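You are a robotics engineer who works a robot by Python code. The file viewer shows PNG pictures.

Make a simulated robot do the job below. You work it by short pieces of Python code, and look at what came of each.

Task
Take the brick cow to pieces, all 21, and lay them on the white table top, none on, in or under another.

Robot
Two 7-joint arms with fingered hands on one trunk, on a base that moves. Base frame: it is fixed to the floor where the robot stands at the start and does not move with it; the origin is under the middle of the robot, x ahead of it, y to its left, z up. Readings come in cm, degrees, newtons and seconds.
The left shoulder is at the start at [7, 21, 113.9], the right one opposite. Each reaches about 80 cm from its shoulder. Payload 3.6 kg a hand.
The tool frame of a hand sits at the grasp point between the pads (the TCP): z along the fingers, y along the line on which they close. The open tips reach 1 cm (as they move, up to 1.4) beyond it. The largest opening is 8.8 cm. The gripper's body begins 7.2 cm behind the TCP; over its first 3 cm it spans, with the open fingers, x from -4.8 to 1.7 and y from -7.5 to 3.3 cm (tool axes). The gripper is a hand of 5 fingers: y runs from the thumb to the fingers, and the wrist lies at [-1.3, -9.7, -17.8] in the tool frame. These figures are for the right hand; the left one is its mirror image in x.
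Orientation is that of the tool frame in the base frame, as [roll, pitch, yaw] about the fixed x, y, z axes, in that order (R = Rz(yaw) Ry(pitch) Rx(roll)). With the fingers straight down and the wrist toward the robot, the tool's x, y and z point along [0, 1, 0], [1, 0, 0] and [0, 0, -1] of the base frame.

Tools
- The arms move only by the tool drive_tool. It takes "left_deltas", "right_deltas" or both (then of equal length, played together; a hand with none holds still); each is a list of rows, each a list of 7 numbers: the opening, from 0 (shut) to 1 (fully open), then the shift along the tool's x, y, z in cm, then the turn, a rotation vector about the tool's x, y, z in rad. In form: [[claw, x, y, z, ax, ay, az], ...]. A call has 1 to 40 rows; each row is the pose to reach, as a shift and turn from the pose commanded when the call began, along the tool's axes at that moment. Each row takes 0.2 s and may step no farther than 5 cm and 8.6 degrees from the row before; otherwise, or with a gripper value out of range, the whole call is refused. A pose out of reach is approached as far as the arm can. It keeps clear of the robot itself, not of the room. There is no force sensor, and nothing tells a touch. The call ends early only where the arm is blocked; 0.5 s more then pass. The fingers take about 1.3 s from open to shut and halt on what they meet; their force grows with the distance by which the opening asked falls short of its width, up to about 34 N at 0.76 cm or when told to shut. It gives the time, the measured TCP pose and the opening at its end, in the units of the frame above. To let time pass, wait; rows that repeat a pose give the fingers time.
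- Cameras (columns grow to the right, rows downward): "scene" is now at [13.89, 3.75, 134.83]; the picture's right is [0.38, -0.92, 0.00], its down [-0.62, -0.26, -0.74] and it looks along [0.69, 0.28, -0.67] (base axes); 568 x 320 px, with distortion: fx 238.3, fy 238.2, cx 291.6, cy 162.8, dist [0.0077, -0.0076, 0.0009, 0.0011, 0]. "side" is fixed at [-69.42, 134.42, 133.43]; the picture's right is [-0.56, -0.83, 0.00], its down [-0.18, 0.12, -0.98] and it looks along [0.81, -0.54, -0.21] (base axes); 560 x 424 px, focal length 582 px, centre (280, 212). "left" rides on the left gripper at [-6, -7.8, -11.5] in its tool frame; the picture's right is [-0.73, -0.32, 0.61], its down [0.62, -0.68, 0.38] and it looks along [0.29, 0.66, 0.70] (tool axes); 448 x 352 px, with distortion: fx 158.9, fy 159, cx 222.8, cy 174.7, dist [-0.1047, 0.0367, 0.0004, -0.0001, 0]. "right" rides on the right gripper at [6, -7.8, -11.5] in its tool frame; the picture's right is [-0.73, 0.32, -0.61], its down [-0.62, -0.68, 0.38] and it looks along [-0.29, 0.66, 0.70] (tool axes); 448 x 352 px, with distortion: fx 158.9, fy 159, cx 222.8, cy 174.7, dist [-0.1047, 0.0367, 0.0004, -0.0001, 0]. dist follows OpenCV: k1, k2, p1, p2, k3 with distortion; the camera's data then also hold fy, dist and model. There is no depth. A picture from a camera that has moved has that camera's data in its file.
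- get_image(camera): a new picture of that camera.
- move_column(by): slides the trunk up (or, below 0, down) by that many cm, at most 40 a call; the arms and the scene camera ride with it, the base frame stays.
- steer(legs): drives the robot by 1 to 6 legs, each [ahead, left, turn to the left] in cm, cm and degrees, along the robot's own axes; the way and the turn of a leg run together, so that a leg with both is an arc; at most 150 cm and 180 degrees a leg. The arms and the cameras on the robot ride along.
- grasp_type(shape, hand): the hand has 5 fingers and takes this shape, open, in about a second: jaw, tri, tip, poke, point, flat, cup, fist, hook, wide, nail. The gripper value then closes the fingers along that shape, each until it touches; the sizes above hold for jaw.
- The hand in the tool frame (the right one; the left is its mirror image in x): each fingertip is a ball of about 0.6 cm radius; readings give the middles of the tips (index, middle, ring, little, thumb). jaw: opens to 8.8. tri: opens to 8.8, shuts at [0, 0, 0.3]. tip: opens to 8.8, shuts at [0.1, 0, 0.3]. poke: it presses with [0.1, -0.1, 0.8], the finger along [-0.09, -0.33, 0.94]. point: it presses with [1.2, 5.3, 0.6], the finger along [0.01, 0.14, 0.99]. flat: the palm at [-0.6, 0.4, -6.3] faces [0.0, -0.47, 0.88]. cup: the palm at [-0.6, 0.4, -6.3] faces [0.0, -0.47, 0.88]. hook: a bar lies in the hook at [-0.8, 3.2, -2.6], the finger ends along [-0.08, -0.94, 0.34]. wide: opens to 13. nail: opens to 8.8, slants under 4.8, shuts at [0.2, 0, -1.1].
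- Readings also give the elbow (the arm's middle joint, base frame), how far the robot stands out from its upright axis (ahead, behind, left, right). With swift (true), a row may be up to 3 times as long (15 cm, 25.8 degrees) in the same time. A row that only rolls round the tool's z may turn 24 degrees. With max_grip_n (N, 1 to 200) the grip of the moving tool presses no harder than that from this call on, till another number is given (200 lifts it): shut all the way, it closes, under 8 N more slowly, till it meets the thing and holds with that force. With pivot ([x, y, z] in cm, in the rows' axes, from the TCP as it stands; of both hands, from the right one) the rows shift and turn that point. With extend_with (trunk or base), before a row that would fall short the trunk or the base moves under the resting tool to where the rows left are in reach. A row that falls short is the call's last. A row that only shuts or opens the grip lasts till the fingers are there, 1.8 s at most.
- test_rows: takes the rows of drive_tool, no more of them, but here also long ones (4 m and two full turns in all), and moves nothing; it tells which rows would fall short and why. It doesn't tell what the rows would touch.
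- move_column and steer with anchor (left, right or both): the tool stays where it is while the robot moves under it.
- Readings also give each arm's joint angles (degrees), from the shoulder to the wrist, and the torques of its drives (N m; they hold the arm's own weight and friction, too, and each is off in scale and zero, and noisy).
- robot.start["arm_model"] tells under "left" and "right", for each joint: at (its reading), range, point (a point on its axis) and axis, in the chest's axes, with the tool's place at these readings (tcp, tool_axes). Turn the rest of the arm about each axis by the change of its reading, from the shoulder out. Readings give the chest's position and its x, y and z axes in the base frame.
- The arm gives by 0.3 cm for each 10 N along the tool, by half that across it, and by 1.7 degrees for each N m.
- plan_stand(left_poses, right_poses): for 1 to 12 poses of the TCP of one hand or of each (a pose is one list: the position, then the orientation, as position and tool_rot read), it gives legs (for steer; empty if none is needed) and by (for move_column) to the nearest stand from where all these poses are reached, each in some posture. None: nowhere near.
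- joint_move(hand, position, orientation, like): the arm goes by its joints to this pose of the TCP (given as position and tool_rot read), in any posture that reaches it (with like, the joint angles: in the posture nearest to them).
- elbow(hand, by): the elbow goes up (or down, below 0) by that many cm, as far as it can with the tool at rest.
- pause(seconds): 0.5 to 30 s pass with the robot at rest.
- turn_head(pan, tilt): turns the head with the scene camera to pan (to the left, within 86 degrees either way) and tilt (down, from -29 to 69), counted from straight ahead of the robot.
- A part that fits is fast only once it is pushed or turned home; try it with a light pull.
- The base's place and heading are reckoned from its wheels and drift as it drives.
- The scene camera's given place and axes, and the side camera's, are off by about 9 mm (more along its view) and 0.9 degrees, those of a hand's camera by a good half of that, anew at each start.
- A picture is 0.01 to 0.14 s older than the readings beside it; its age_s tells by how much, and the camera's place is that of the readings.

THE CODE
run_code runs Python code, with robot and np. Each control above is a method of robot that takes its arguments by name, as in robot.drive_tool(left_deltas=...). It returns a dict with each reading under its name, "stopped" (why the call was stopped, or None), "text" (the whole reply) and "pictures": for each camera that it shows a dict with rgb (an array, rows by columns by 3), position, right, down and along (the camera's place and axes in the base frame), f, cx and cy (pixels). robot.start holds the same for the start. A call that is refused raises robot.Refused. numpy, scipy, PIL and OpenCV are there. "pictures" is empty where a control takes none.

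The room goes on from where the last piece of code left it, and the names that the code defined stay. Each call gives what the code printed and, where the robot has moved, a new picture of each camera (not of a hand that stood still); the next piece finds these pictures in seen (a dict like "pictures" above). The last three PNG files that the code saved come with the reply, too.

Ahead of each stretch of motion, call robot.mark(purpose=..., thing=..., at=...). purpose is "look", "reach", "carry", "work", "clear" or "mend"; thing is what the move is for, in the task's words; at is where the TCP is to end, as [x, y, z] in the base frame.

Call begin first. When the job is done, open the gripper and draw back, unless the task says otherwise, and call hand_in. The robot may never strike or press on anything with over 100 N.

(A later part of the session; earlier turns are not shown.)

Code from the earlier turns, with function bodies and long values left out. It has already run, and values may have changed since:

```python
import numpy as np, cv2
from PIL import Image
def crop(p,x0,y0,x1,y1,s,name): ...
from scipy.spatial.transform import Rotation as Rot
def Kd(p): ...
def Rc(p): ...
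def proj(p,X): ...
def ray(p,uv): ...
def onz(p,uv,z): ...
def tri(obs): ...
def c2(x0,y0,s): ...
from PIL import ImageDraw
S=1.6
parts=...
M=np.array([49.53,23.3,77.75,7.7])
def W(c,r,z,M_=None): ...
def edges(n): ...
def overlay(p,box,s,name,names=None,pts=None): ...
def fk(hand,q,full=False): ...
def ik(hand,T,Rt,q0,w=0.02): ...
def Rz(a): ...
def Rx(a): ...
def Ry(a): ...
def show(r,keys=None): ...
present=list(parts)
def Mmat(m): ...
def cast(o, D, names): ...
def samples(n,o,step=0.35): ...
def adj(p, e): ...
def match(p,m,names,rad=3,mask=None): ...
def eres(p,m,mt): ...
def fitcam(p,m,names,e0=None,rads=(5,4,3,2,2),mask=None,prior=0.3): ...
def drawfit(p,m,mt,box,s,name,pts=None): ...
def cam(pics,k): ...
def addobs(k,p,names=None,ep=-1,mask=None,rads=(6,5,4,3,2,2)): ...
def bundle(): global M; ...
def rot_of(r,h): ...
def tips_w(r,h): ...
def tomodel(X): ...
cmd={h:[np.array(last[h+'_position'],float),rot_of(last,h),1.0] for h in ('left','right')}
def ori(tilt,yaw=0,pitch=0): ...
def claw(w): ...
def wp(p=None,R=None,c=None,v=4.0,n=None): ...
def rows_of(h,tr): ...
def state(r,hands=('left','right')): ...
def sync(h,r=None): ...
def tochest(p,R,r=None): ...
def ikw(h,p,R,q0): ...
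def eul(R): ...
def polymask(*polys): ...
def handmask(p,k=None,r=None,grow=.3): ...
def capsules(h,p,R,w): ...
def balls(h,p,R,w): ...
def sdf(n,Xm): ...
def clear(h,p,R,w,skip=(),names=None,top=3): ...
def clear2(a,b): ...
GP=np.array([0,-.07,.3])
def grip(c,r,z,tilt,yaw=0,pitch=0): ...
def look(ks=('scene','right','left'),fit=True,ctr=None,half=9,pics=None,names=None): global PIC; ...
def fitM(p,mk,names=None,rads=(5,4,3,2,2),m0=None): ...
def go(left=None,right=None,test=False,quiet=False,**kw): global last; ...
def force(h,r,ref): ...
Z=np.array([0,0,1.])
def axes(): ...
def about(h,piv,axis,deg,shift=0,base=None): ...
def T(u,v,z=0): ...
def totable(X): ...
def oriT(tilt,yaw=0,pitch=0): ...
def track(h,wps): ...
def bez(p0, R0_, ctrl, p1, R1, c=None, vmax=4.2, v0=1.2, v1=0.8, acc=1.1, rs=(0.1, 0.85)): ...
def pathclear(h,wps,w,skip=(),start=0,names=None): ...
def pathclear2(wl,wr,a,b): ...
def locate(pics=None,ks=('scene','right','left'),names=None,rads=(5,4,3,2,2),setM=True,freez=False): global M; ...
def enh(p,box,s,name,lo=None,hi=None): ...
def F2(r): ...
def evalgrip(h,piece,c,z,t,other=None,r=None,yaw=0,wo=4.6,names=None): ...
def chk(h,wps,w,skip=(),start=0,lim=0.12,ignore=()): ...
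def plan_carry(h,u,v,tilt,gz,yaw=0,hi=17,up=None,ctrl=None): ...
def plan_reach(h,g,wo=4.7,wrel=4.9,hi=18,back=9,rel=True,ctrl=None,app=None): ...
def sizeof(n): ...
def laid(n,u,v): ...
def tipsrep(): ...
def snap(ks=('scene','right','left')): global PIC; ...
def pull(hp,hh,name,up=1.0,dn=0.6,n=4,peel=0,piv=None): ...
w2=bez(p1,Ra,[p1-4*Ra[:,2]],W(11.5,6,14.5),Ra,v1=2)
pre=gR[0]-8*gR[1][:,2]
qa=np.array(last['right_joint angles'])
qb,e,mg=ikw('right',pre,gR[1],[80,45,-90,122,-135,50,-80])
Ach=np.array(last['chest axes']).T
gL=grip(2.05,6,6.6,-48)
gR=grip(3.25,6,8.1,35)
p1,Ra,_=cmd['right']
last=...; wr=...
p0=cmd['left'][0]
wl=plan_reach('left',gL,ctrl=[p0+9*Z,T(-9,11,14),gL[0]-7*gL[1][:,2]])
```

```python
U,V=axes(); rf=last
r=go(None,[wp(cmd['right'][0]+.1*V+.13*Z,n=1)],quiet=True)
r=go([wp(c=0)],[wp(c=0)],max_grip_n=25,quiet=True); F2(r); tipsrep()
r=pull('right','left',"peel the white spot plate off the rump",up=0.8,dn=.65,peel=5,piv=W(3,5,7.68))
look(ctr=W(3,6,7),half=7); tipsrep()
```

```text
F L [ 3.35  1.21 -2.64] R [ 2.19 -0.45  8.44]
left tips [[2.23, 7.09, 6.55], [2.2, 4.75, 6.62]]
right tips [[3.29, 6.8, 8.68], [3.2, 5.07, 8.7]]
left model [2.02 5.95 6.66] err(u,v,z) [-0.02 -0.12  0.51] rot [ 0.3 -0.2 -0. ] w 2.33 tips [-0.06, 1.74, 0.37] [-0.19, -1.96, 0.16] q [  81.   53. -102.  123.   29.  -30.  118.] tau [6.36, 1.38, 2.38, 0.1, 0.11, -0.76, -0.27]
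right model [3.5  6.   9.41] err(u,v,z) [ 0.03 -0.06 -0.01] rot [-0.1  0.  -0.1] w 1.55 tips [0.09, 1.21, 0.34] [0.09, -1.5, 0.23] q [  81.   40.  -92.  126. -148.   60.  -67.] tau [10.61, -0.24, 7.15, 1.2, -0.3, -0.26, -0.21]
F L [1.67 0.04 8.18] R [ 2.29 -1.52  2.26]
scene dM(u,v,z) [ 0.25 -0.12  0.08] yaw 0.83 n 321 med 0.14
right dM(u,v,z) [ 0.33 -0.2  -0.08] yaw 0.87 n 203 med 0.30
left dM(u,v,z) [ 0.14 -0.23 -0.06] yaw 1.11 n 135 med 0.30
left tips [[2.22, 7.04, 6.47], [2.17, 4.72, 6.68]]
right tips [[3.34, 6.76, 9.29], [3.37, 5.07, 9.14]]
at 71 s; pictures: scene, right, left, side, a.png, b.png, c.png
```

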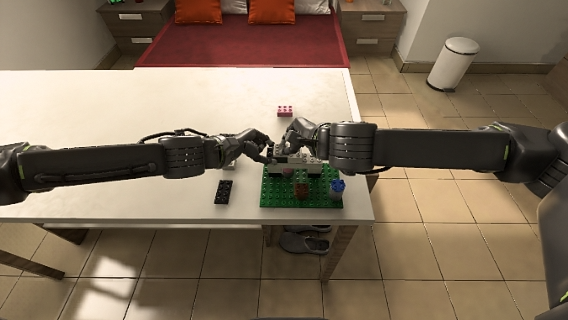

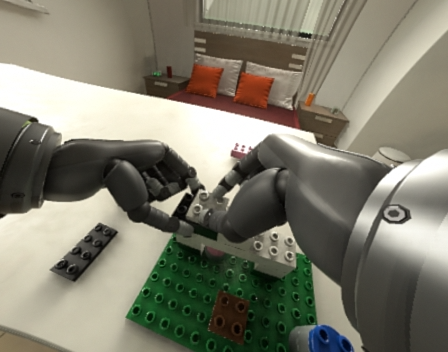

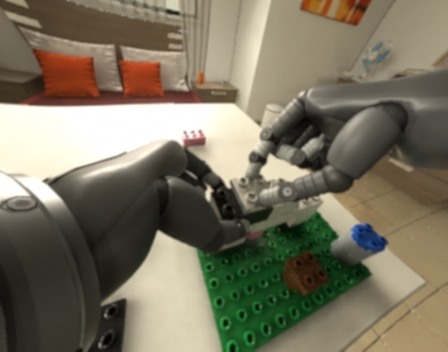

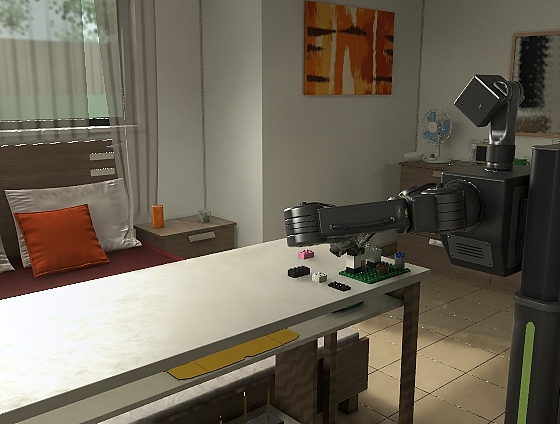

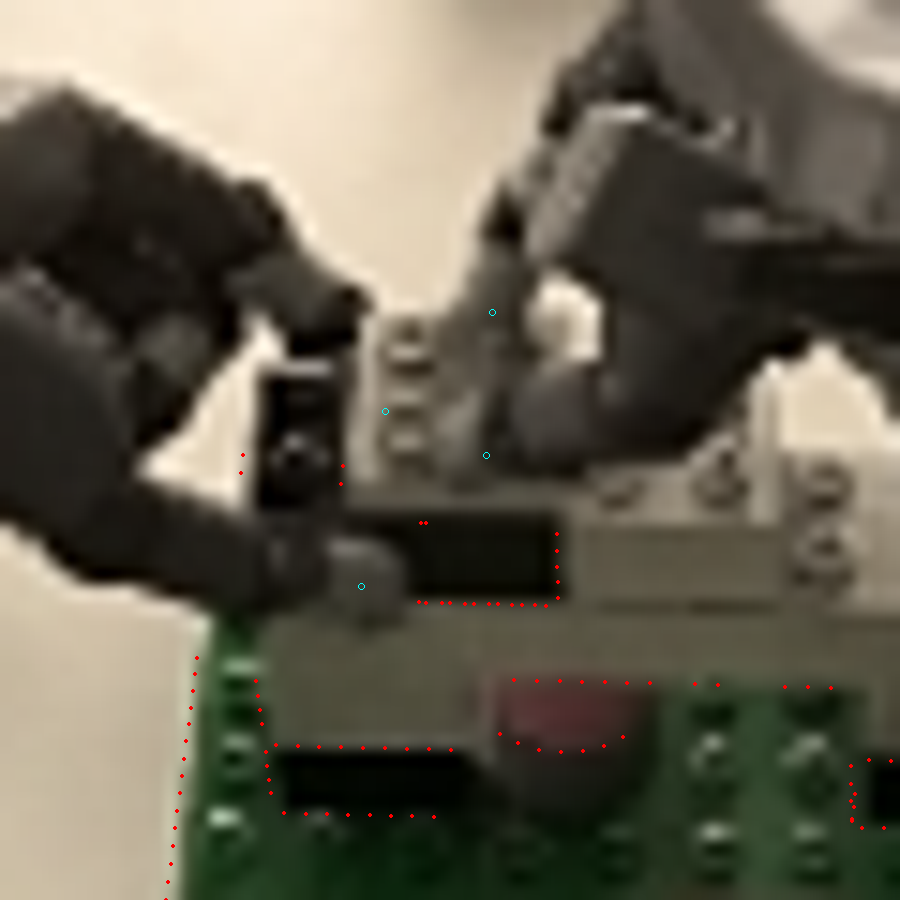

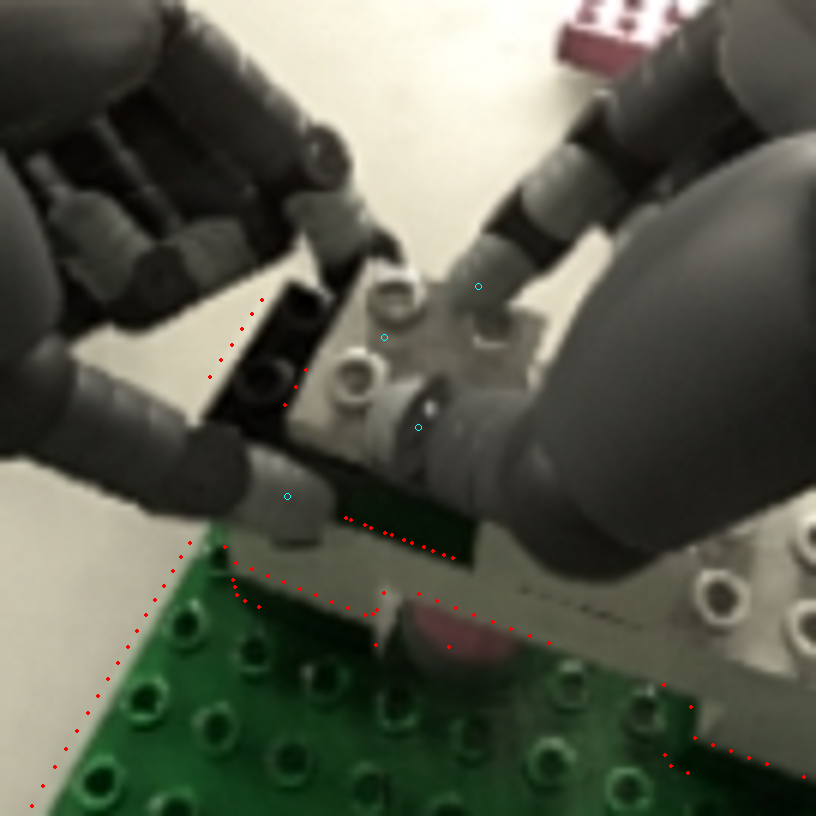

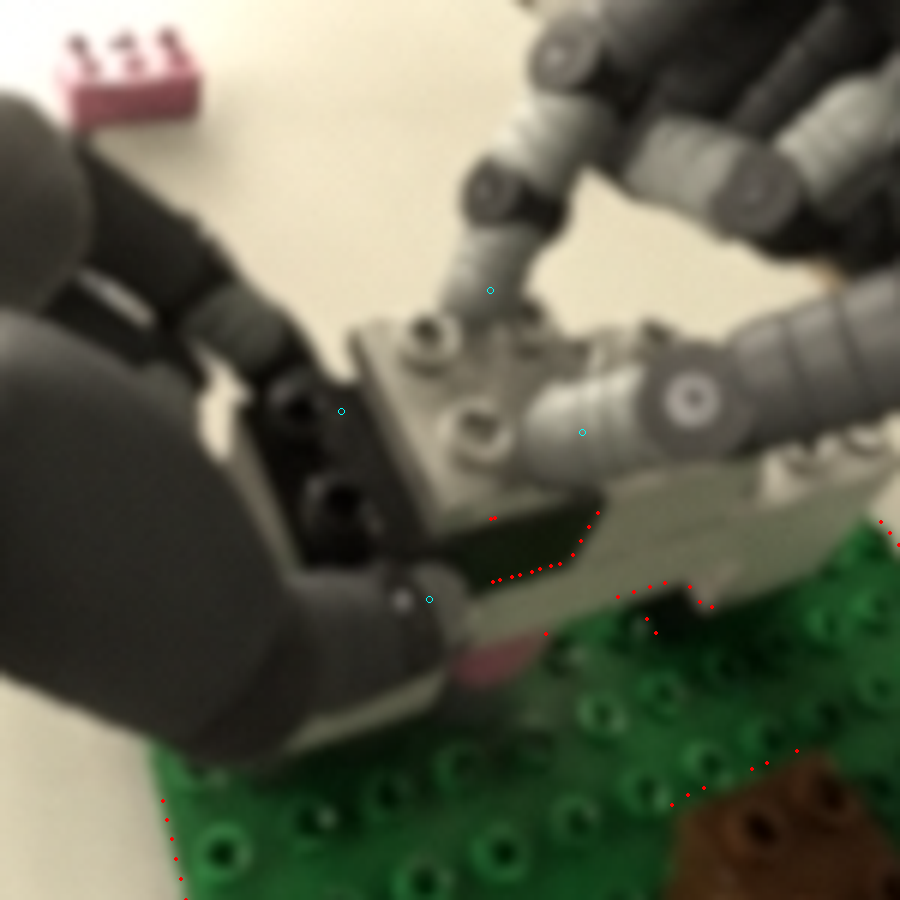

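```python
locate(); U,V=axes()
def tipmid(h,r=None): t=tips_w(r or last,h); return (t[0]+t[4])/2
g=grip(3.2,6,7.84,32); g=about('right',W(3.2,6,7.84),U,2,base=g)
robot.mark(purpose="mend",thing="cow's white spot plate (grip it lower)",at=list(g[0]))
r=go(None,[wp(c=claw(4.5),n=3),wp(*g,n=3)]); tipsrep()
look(ctr=W(3,6,7),half=5)
```

```text
plate moved (u,v,z) [ 0.08 -0.01 -0.  ] yaw 0.98 | total [-0.13  0.34  0.03] -0.4 {'scene': (318, 0.23), 'right': (195, 0.64), 'left': (137, 0.79)}
right model [3.28 6.11 8.16] err(u,v,z) [-0.04  0.11  0.06] rot [-0.3 -0.2  0.1] w 4.51 tips [0.02, 2.82, 0.27] [0.05, -3.06, 0.21] q [  82.   38.  -93.  123. -143.   60.  -70.] tau [10.52, 0.14, 7.57, 1.34, -0.36, -0.2, -0.11]
left tips [[2.2, 7.1, 6.49], [2.11, 4.79, 6.7]]
right tips [[3.18, 7.87, 8.03], [3.18, 4.2, 7.92]]
scene dM(u,v,z) [0.03 0.08 0.02] yaw -0.09 n 297 med 0.14
right dM(u,v,z) [ 0.12 -0.1  -0.08] yaw 0.01 n 129 med 0.23
left dM(u,v,z) [-0.03 -0.27 -0.07] yaw 0.81 n 123 med 0.25
at 74 s; pictures: scene, right, side, a.png, b.png, c.png
```

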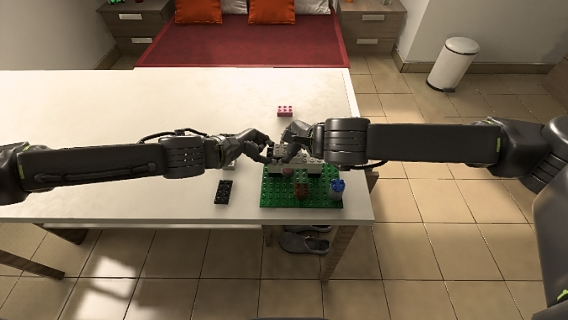

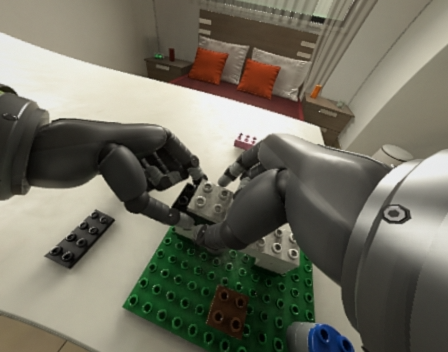

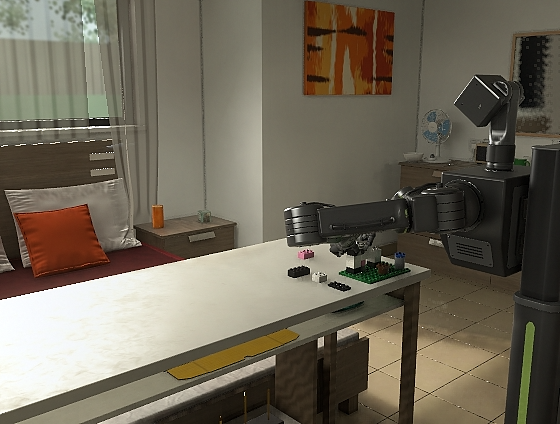

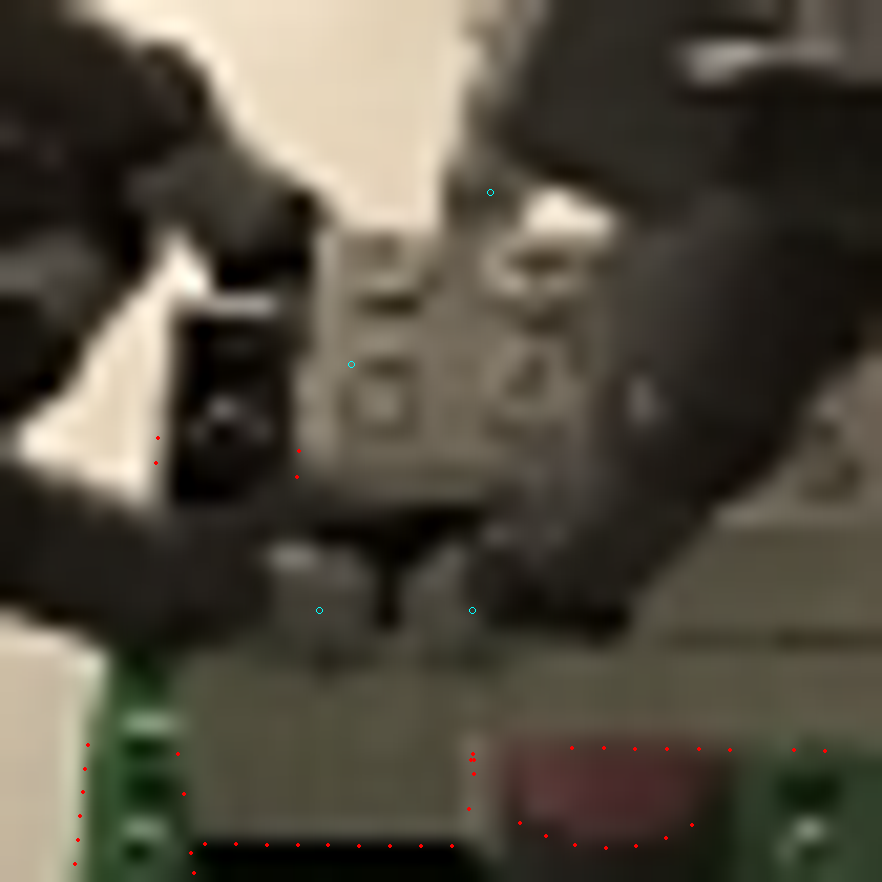

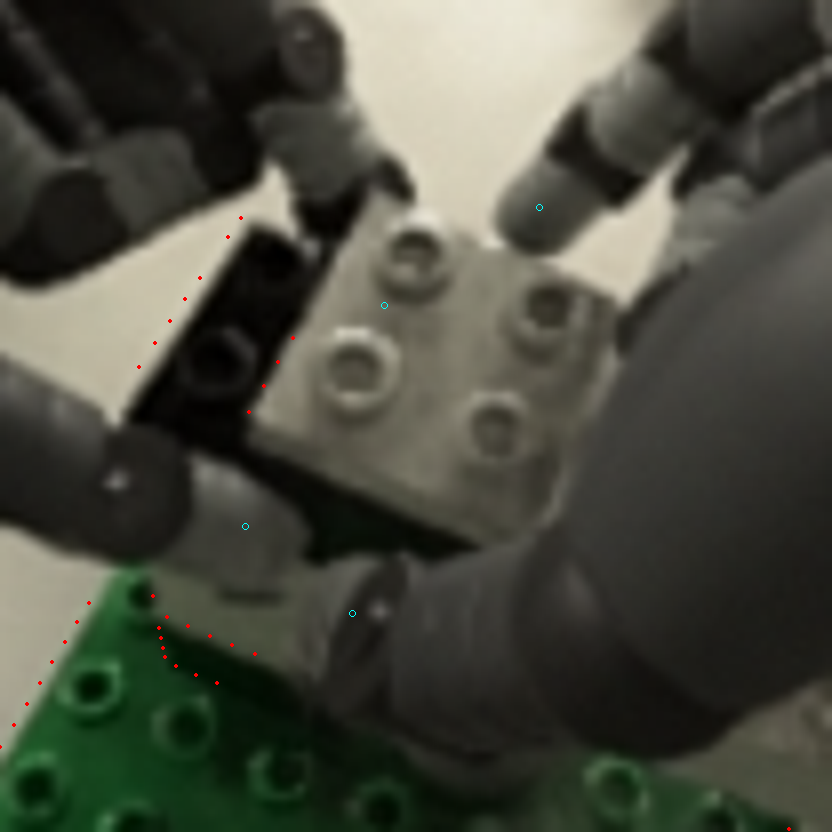

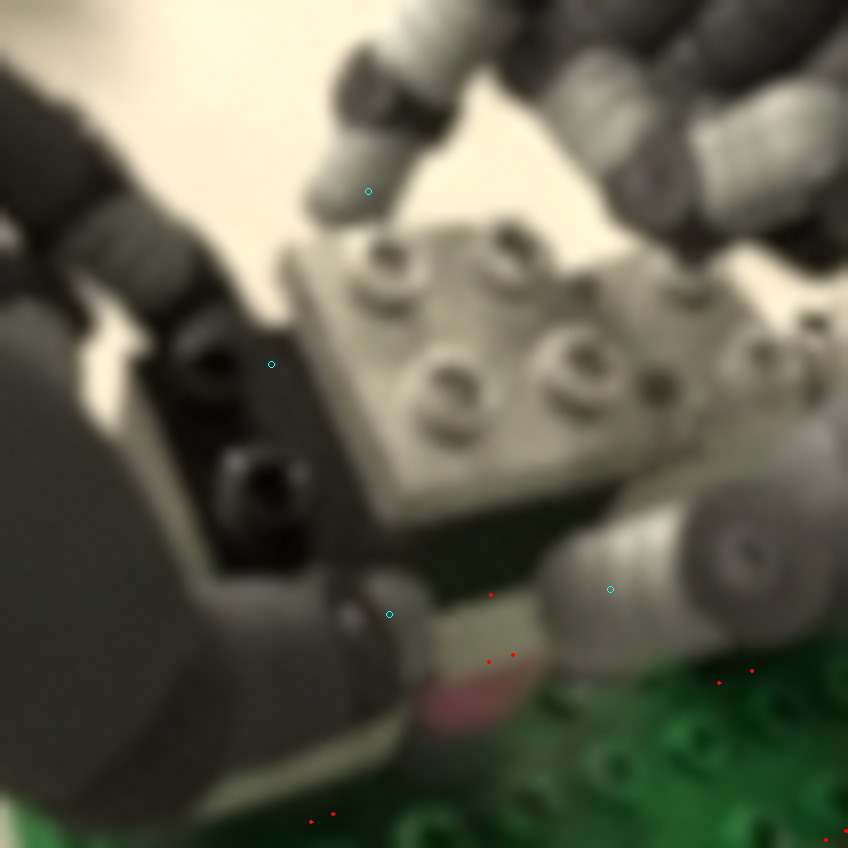

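```python
def cropT(k,ctr,half):
    p=cam(PIC,k); uv=proj(p,ctr)[0]; hp=int(min(150,half*p['f']/max(4,(ctr-p['position'])@p['along']))); s=max(2,int(900/(2*hp)))
    return c2(int(uv[0])-hp,int(uv[1])-hp,s)
B=cropT('right',W(3,6,7),5);C=cropT('left',W(3,6,7),5)
for nm,b,c in [('spot far-left',(410,250),(388,262)),('spot far-right',(548,305),(513,240)),('spot near-left',(355,368),(452,393)),('spot near-right',(497,425),(585,360)),('rump near stud',(218,358),(262,485)),('rump far stud',(275,265),(208,355))]:
    X,er=tri([(cam(PIC,'right'),B(*b)),(cam(PIC,'left'),C(*c))]); print(nm,tomodel(X),er)
tl,tr_=tips_w(last,'left'),tips_w(last,'right')
for nm,b,c in [('R index',(540,212),(358,188)),('R thumb',(352,625),(605,598))]:
    X,er=tri([(cam(PIC,'right'),B(*b)),(cam(PIC,'left'),C(*c))]); print(nm,tomodel(X),er)
p=robot.get_image(camera='side')['pictures']['side']; crop(p,330,235,400,290,14,'a.png')
```

```text
spot far-left [2.55 6.51 9.08] [array([ 0. , -0.1]), array([0. , 0.1])]
spot far-right [3.6  6.56 8.96] [array([ 0.1, -0.5]), array([0.1, 0.4])]
spot near-left [2.58 5.52 8.8 ] [array([-0.1,  0.3]), array([-0.1, -0.4])]
spot near-right [3.6  5.53 8.8 ] [array([ 0., -0.]), array([0., 0.])]
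rump near stud [1.45 5.66 7.56] [array([-0.1,  0.3]), array([-0.1, -0.3])]
rump far stud [1.44 6.65 7.68] [array([ 0.2, -0.9]), array([0.3, 1. ])]
R index [3.17 7.98 7.86] [array([ 0.1, -0.6]), array([0.2, 0.6])]
R thumb [3.19 4.19 7.73] [array([ 0.1, -0.3]), array([0.1, 0.3])]
at 74 s; pictures: a.png
```

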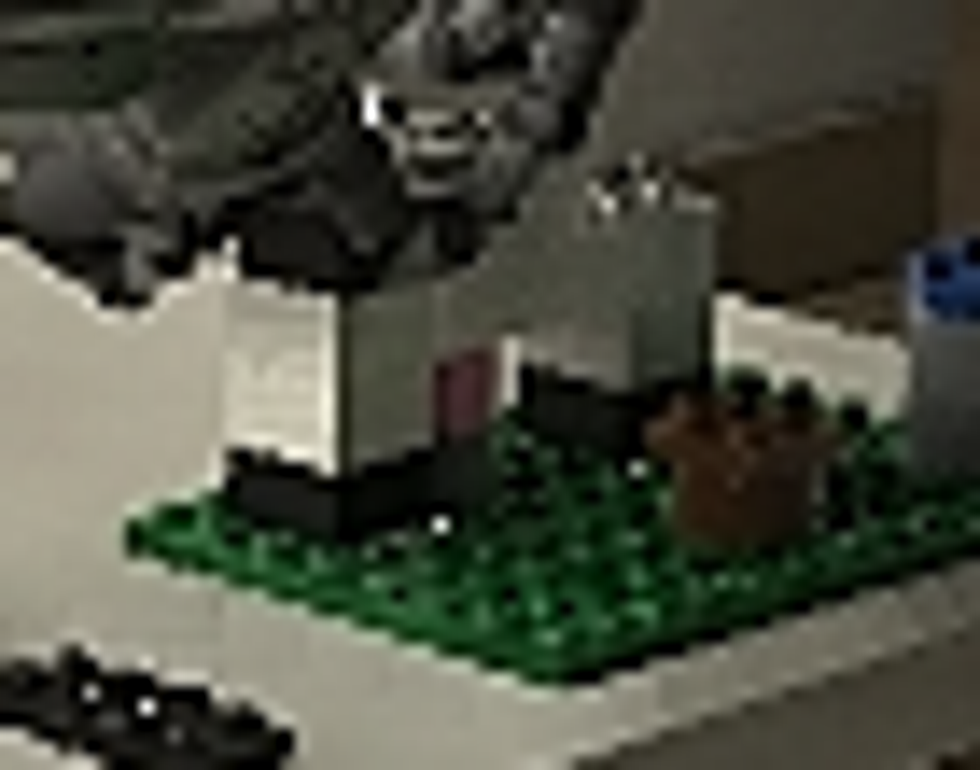

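```python
def studs(n,dz=0):
    c0,c1,r0,r1,z0,z1,rd=parts[n]; t=np.linspace(0,2*np.pi,20)
    return [W(c+.5+.3*np.cos(t),r+.5+.3*np.sin(t),z1+.34+dz+0*t) for c in range(c0,c1) for r in range(r0,r1)]
def ov(k,ctr,half,name,names,extra=(),refine=True,fitnames=None):
    p=cam(PIC,k)
    if refine:
        e,mt,rs=fitcam(p,M,fitnames or present,mask=handmask(p,k,grow=.1),rads=(4,3,2,2),prior=1.); p=adj(p,e); print(k,e,len(rs))
    uv=proj(p,ctr)[0]; hp=int(min(150,half*p['f']/max(4,(ctr-p['position'])@p['along']))); s=max(2,int(1000/(2*hp))); x0,y0=int(uv[0])-hp,int(uv[1])-hp
    g=np.array(Image.fromarray(p['rgb']).crop((x0,y0,x0+2*hp,y0+2*hp)).resize((2*hp*s,2*hp*s),Image.BICUBIC)); im=Image.fromarray((255*(g/255)**.6).astype(np.uint8)); d=ImageDraw.Draw(im)
    f=lambda X:[tuple(q) for q in (proj(p,X)-[x0,y0]+.5)*s-.5]
    for n in names:
        for e in edges(n)+studs(n): d.line(f(e),fill=(255,0,0),width=1)
    for e in extra: d.line(f(e),fill=(0,255,255),width=1)
    im.save(name); return p
for k,nm in (('right','a.png'),('left','b.png'),('scene','c.png')): ov(k,W(3,6,7),5,nm,['rump','spot','mid'],studs('spot',.34),fitnames=[n for n in present])
```

```text
right [-0.11 -0.19  0.06 -0.12  0.09 -0.06] 142
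left [-0.33  0.26  0.21  0.9   1.17 -0.13] 154
scene [ 0.19 -0.05  0.01 -0.12 -0.23 -0.03] 312
at 74 s; pictures: a.png, b.png, c.png
```

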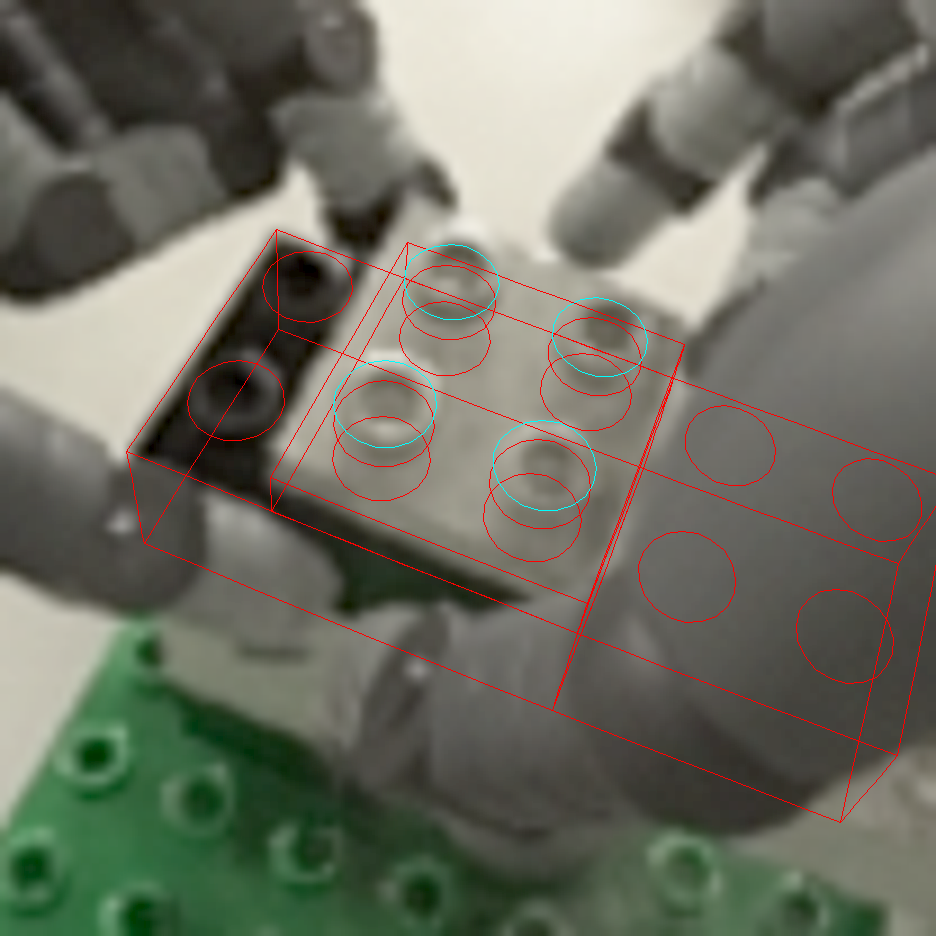

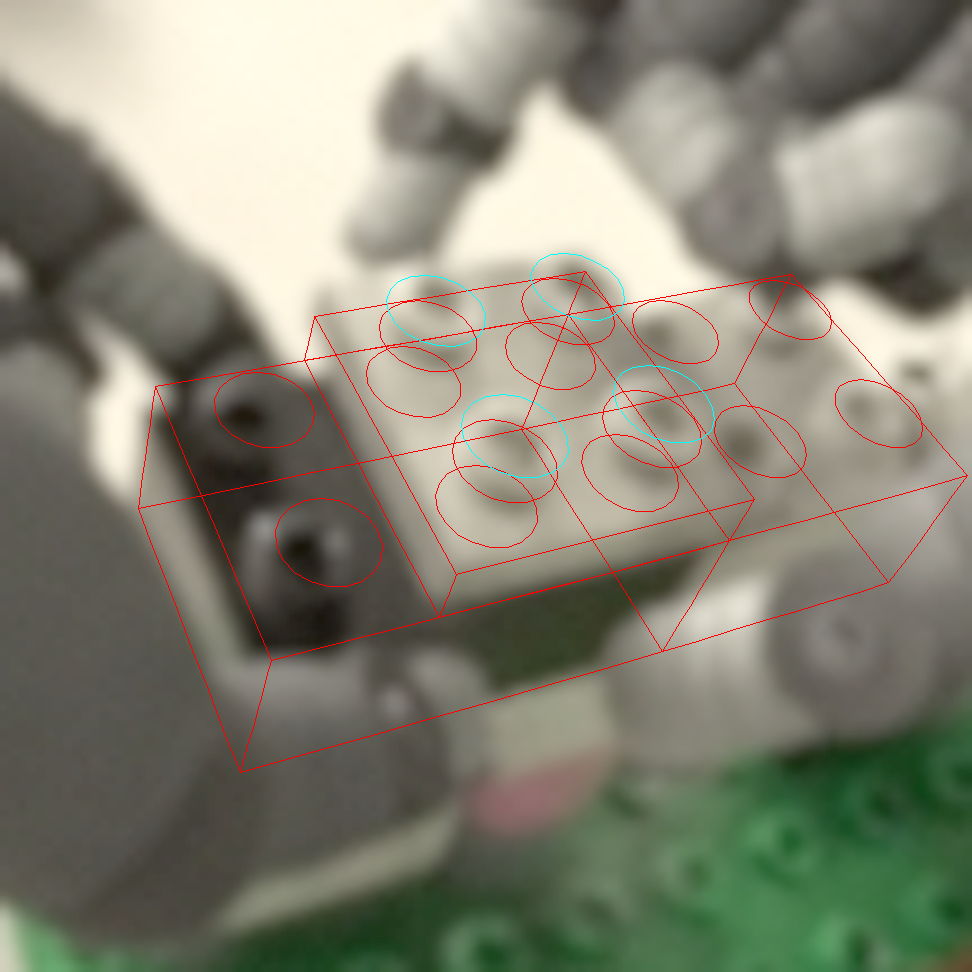

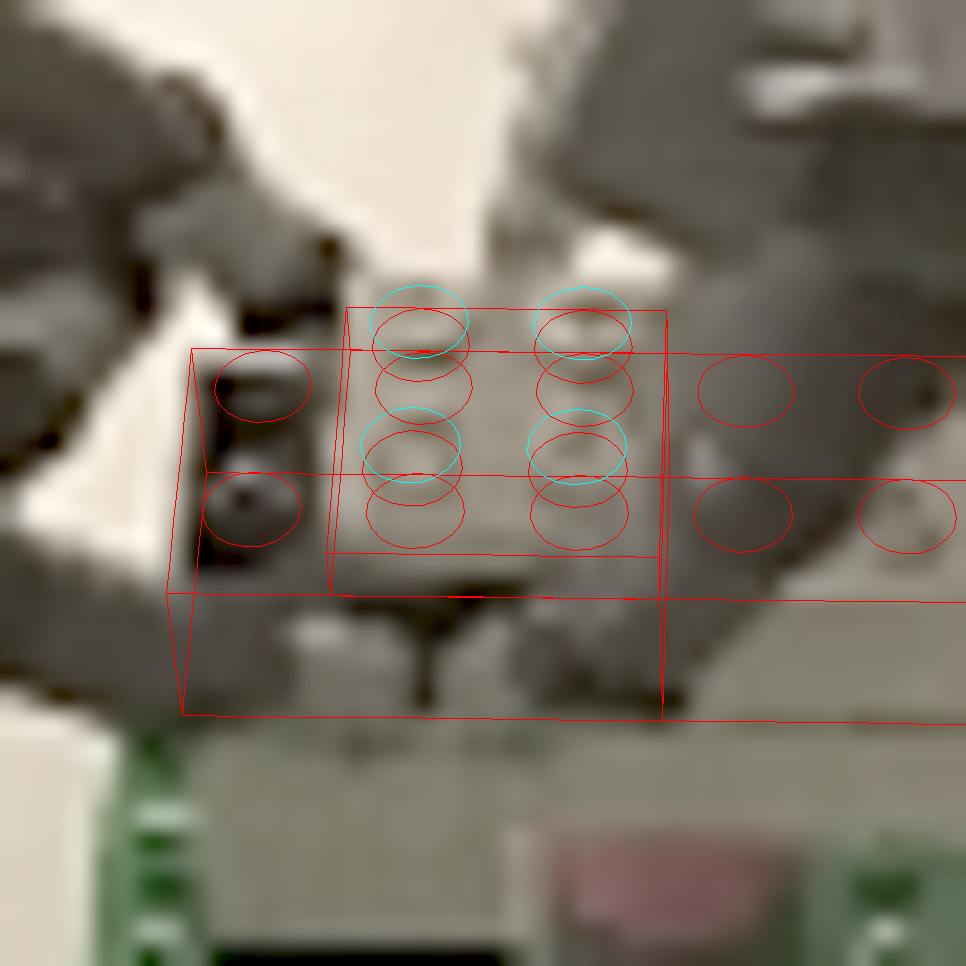

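```python
U,V=axes()
robot.mark(purpose="mend",thing="cow's white spot plate (pick it off the studs)",at=list(cmd['right'][0]+1.8*Z))
r=go(None,[wp(cmd['right'][0]+.3*Z-.05*V-.15*U,n=1)],quiet=True)
r=go(None,[wp(c=0)],max_grip_n=8); tipsrep()
r=go(None,[wp(cmd['right'][0]+1.5*Z,n=2)]); tipsrep()
look(ctr=W(3,6,8),half=5,fit=False)
```

```text
right model [3.25 6.07 8.54] err(u,v,z) [0.08 0.1  0.14] rot [-0.1  0.   0.1] w 2.08 tips [0.06, 1.04, 0.2] [0.12, -1.62, 0.19] q [  82.   38.  -93.  123. -143.   60.  -70.] tau [11.74, -0.32, 6.92, 0.81, -0.17, -0.02, -0.14]
left tips [[2.21, 7.11, 6.5], [2.09, 4.81, 6.54]]
right tips [[3.15, 6.72, 8.44], [3.13, 5.06, 8.39]]
right model [3.23 5.99 9.85] err(u,v,z) [ 0.04 -0.03 -0.05] rot [-0.1  0.   0.1] w 1.16 tips [0.2, 0.63, 0.16] [0.15, -1.05, 0.21] q [  84.   38.  -92.  124. -140.   61.  -71.] tau [12.3, 0.2, 7.36, 1.01, -0.37, -0.17, -0.05]
left tips [[2.21, 7.11, 6.5], [2.09, 4.81, 6.54]]
right tips [[3.07, 6.38, 9.84], [3.08, 5.33, 9.72]]
at 77 s; pictures: scene, right, side, a.png, b.png, c.png
```

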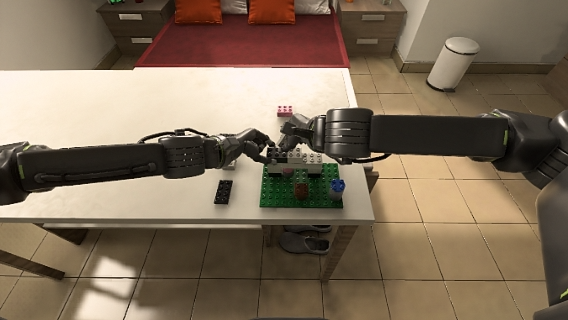

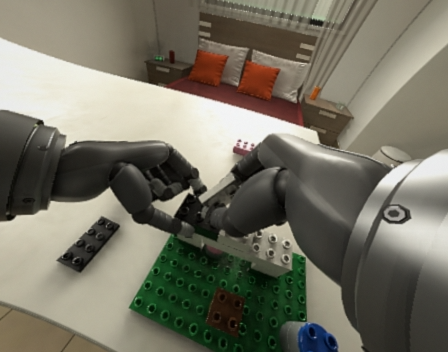

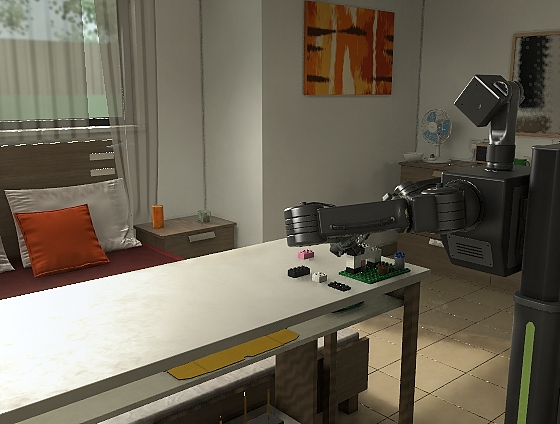

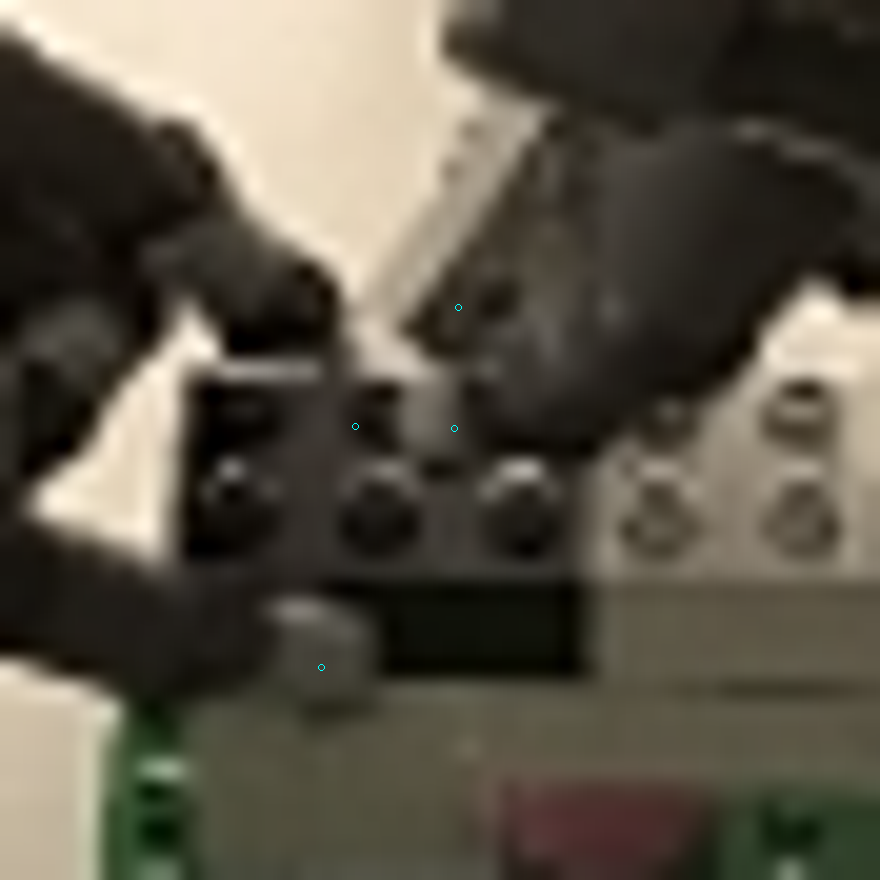

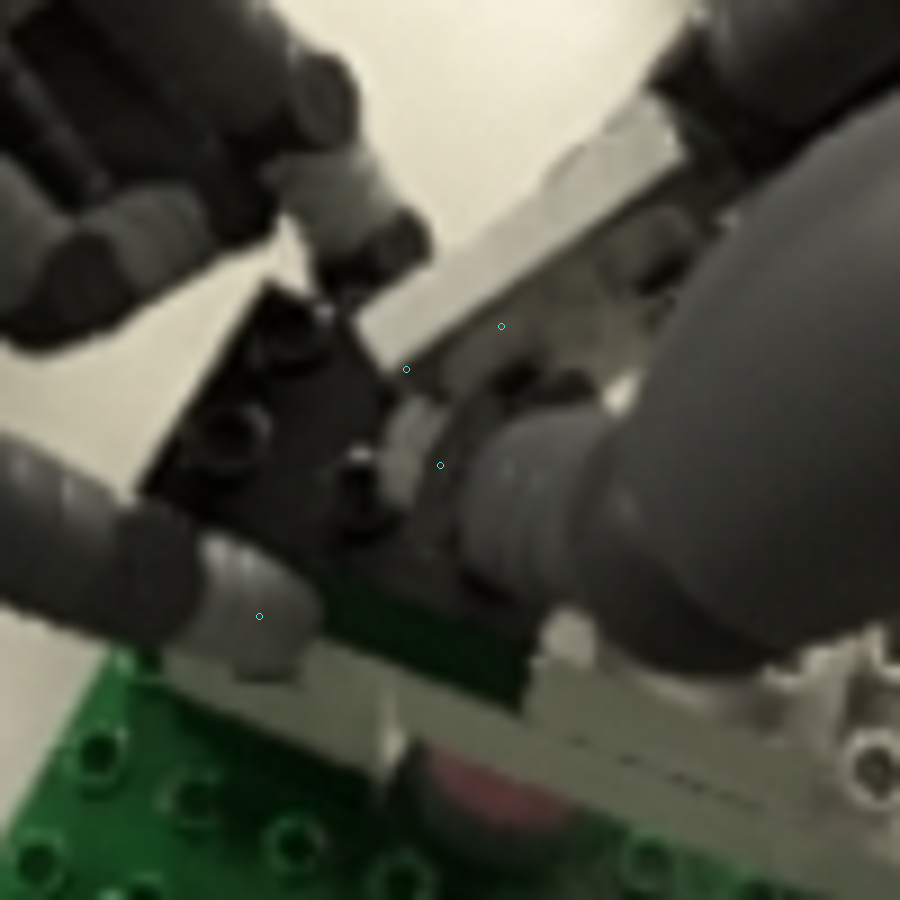

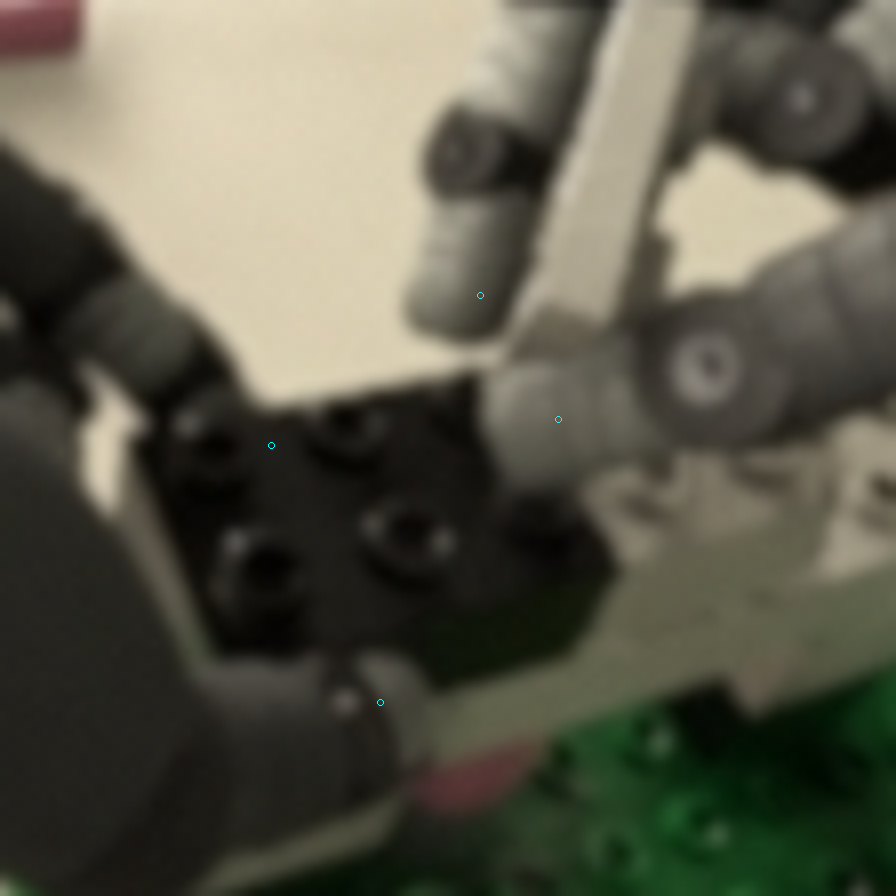

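```python
present.remove('spot')
crop(PIC['right'],185,155,275,245,10,'a.png');crop(PIC['left'],225,105,335,215,9,'b.png');crop(PIC['scene'],265,105,320,160,16,'c.png')
```

```text
at 77 s; pictures: a.png, b.png, c.png
```

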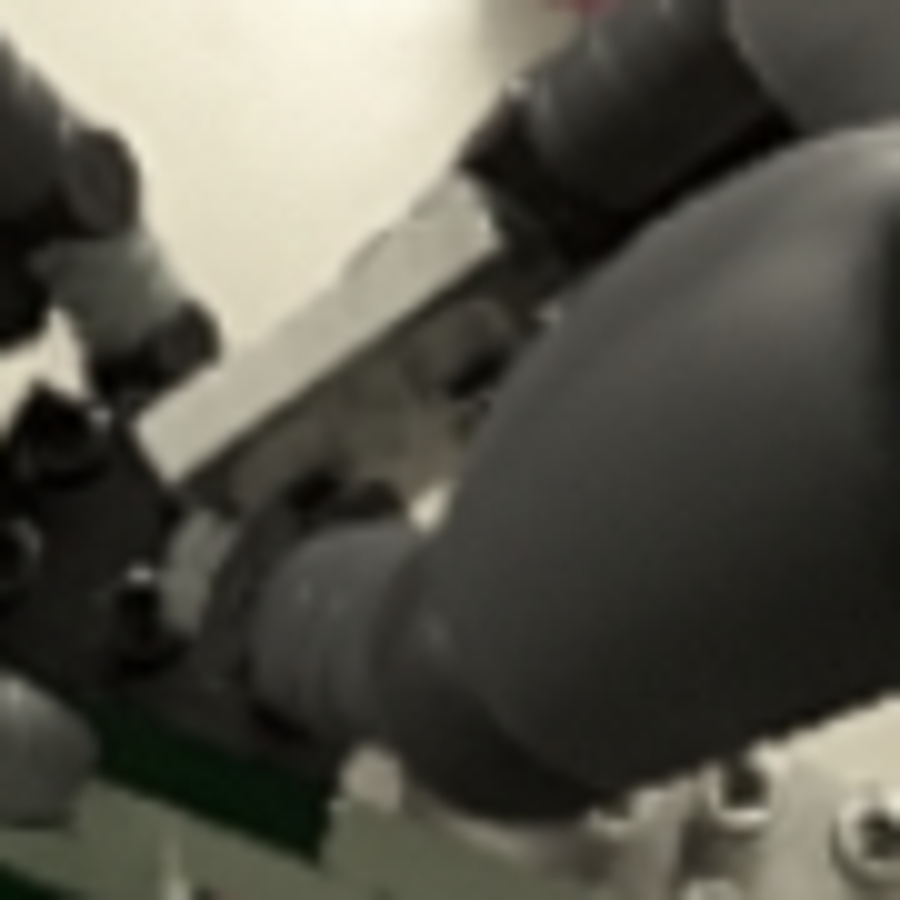

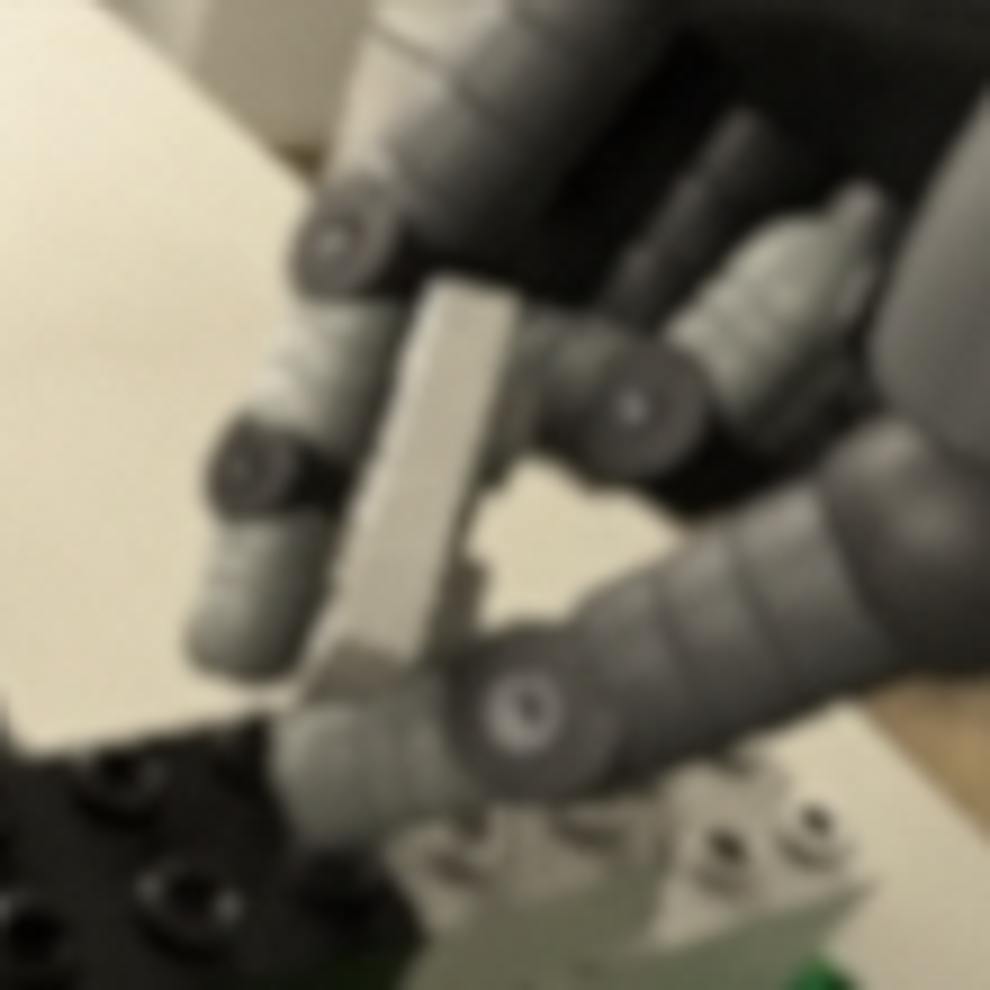

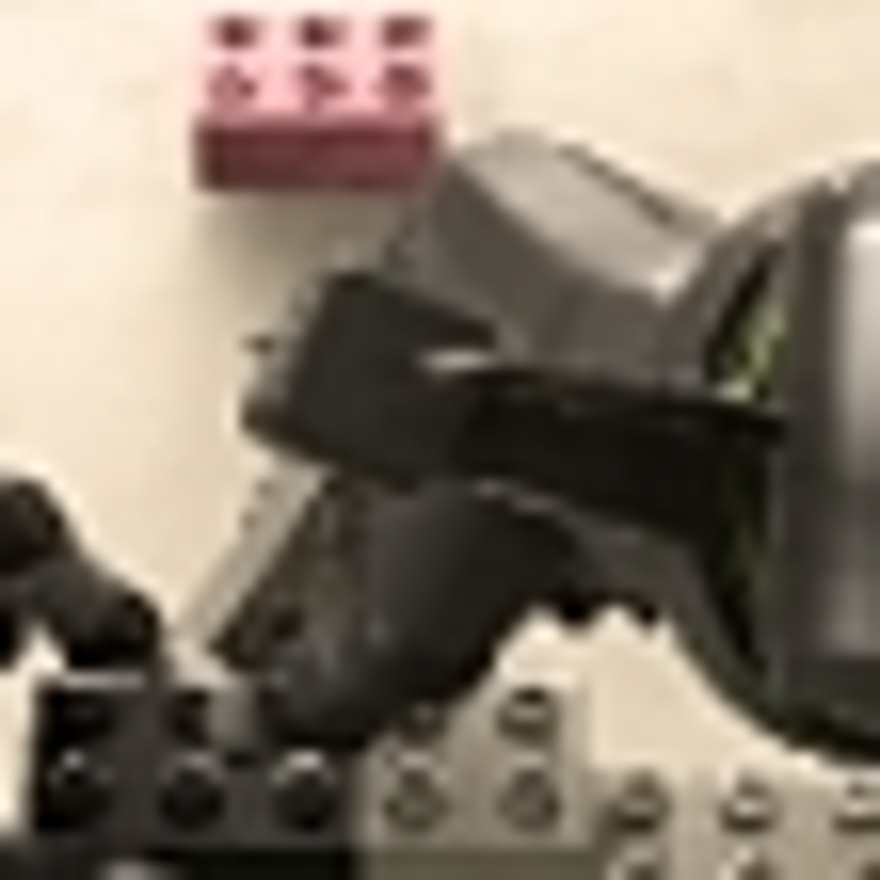

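```python
B=c2(185,155,10);C=c2(225,105,9); pR=np.array(last['right_position']);RRm=rot_of(last,'right'); Xs=[]
for nm,b,c in [('low bottom',(135,422),(335,640)),('low stud',(172,485),(412,660)),('up bottom',(460,175),(437,280)),('up stud',(500,243),(518,295))]:
    X,er=tri([(cam(PIC,'right'),B(*b)),(cam(PIC,'left'),C(*c))]); Xs.append(RRm.T@(X-pR)); print(nm,tomodel(X)*[S,S,1],Xs[-1],er)
a=(Xs[2]+Xs[3]-Xs[0]-Xs[1])/2; n=(Xs[1]+Xs[3]-Xs[0]-Xs[2])/2; print(np.linalg.norm(a),np.linalg.norm(n)); a/=np.linalg.norm(a); n-=a*(n@a); n/=np.linalg.norm(n); b=np.cross(a,n); b*=-np.sign(b[0]); print(a,n,b)
cor=np.array([Xs[0]+i*3.2*a+j*3.2*b+k*.64*n for i in (0,1) for j in (0,1) for k in (0,1)])
for t,pt in [(32,0),(20,0),(10,0),(10,10),(20,10),(0,10),(10,20)]:
    R=Rot.from_rotvec(-np.radians(pt)*axes()[0]).as_matrix()@oriT(t); print(t,pt,'normal',(R@n)@Mmat(M),'corner z rel tips',np.sort((cor-GP)@R.T@Z)[:4])
```

```text
low bottom [ 3.99  8.49 11.57] [ 1.93 -1.03 -0.86] [array([-0.2,  0.9]), array([-0.4, -1. ])]
low stud [ 4.47  8.12 11.56] [ 1.52 -1.4  -1.12] [array([-0.1,  0.5]), array([-0.2, -0.5])]
up bottom [ 5.73 10.66 13.25] [ 1.3   1.19 -3.15] [array([-0. ,  0.3]), array([-0.1, -0.3])]
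up stud [ 6.21 10.15 13.3 ] [ 0.94  0.68 -3.46] [array([ 0. , -0.6]), array([0.2, 0.6])]
3.216878110411757 0.6531072752916857
[-0.19  0.67 -0.72] [-0.59 -0.66 -0.46] [-0.78  0.34  0.52]
32 0 normal [ 0.75 -0.66  0.07] corner z rel tips [-0.74 -0.69  0.9   0.94]
20 0 normal [ 0.72 -0.66  0.23] corner z rel tips [-0.68 -0.53  1.28  1.43]
10 0 normal [ 0.67 -0.66  0.35] corner z rel tips [-0.6  -0.38  1.48  1.56]
10 10 normal [ 0.67 -0.59  0.46] corner z rel tips [-0.62 -0.32  1.14  1.43]
20 10 normal [ 0.72 -0.61  0.34] corner z rel tips [-0.69 -0.47  0.87  1.08]
0 10 normal [ 0.6  -0.57  0.56] corner z rel tips [-0.53 -0.17  1.31  1.37]
10 20 normal [ 0.67 -0.5   0.55] corner z rel tips [-0.61 -0.26  0.69  1.04]
at 77 s; pictures: none, as the robot has not moved
```

```python
locate(); U,V=axes()
Rp=Rot.from_rotvec(-np.radians(10)*U).as_matrix()@oriT(10); pe=T(15,30,0.9)-Rp@GP; p0,Ra,_=cmd['right']
wr=bez(p0,Ra,[p0+3*Z+2*U,T(12,22,12),pe+6*Z],pe,Rp,vmax=3.2,acc=.7,v1=.5)
gL=grip(2.0,6,4.72,-46)
wl=[wp(cmd['left'][0]+.55*Z,n=2),wp(c=claw(4.7),n=3),wp(*gL,n=3)]
print(evalgrip('left','bodyR',2.0,4.72,-46,grip(2.6,6,6.9,22)),evalgrip('right','rump',2.6,6.9,22))
chk('right',wr,1.0); chk('left',wl,4.7,start=5); print(pathclear2(wl,wr,4.7,1)); assert go(wl,wr,test=True)
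robot.mark(purpose="carry",thing="cow's white spot plate",at=list(pe))
r=go(wl,wr)
look(ks=('right','scene'),fit=False,ctr=T(15,30,1),half=6)
```

```text
plate moved (u,v,z) [-0.02  0.06 -0.  ] yaw 0.06 | total [-0.14  0.39  0.03] -0.3 {'scene': (340, 0.17), 'right': (192, 0.34), 'left': (116, 0.91)}
([(0.41, 'rump', 'm2'), (0.51, 'bodyR', 'm2'), (0.58, 'legR', 't3')], (0.82, 't3', 't3', 'cams', 2.2)) ([(0.6, 'rump', 'm2'), (0.64, 'mid', 'r2'), (0.73, 'bodyR', 't3')], None)
right clear [(0.09, 'table', 'i3', 12), (0.55, 'table', 'i3', 11)]
Traceback (most recent call last):
  File "code41", line 8, in <module>
    chk('right',wr,1.0); chk('left',wl,4.7,start=5); print(pathclear2(wl,wr,4.7,1)); assert go(wl,wr,test=True)
    ~~~^^^^^^^^^^^^^^^^
  File "code24", line 8, in chk
    bad=sorted(bad)[:2]; print(h,'clear',bad); assert bad[0][0]>=lim,'too close'
                                                      ^^^^^^^^^^^^^^
AssertionError: too close
at 77 s; pictures: none, as the robot has not moved
```

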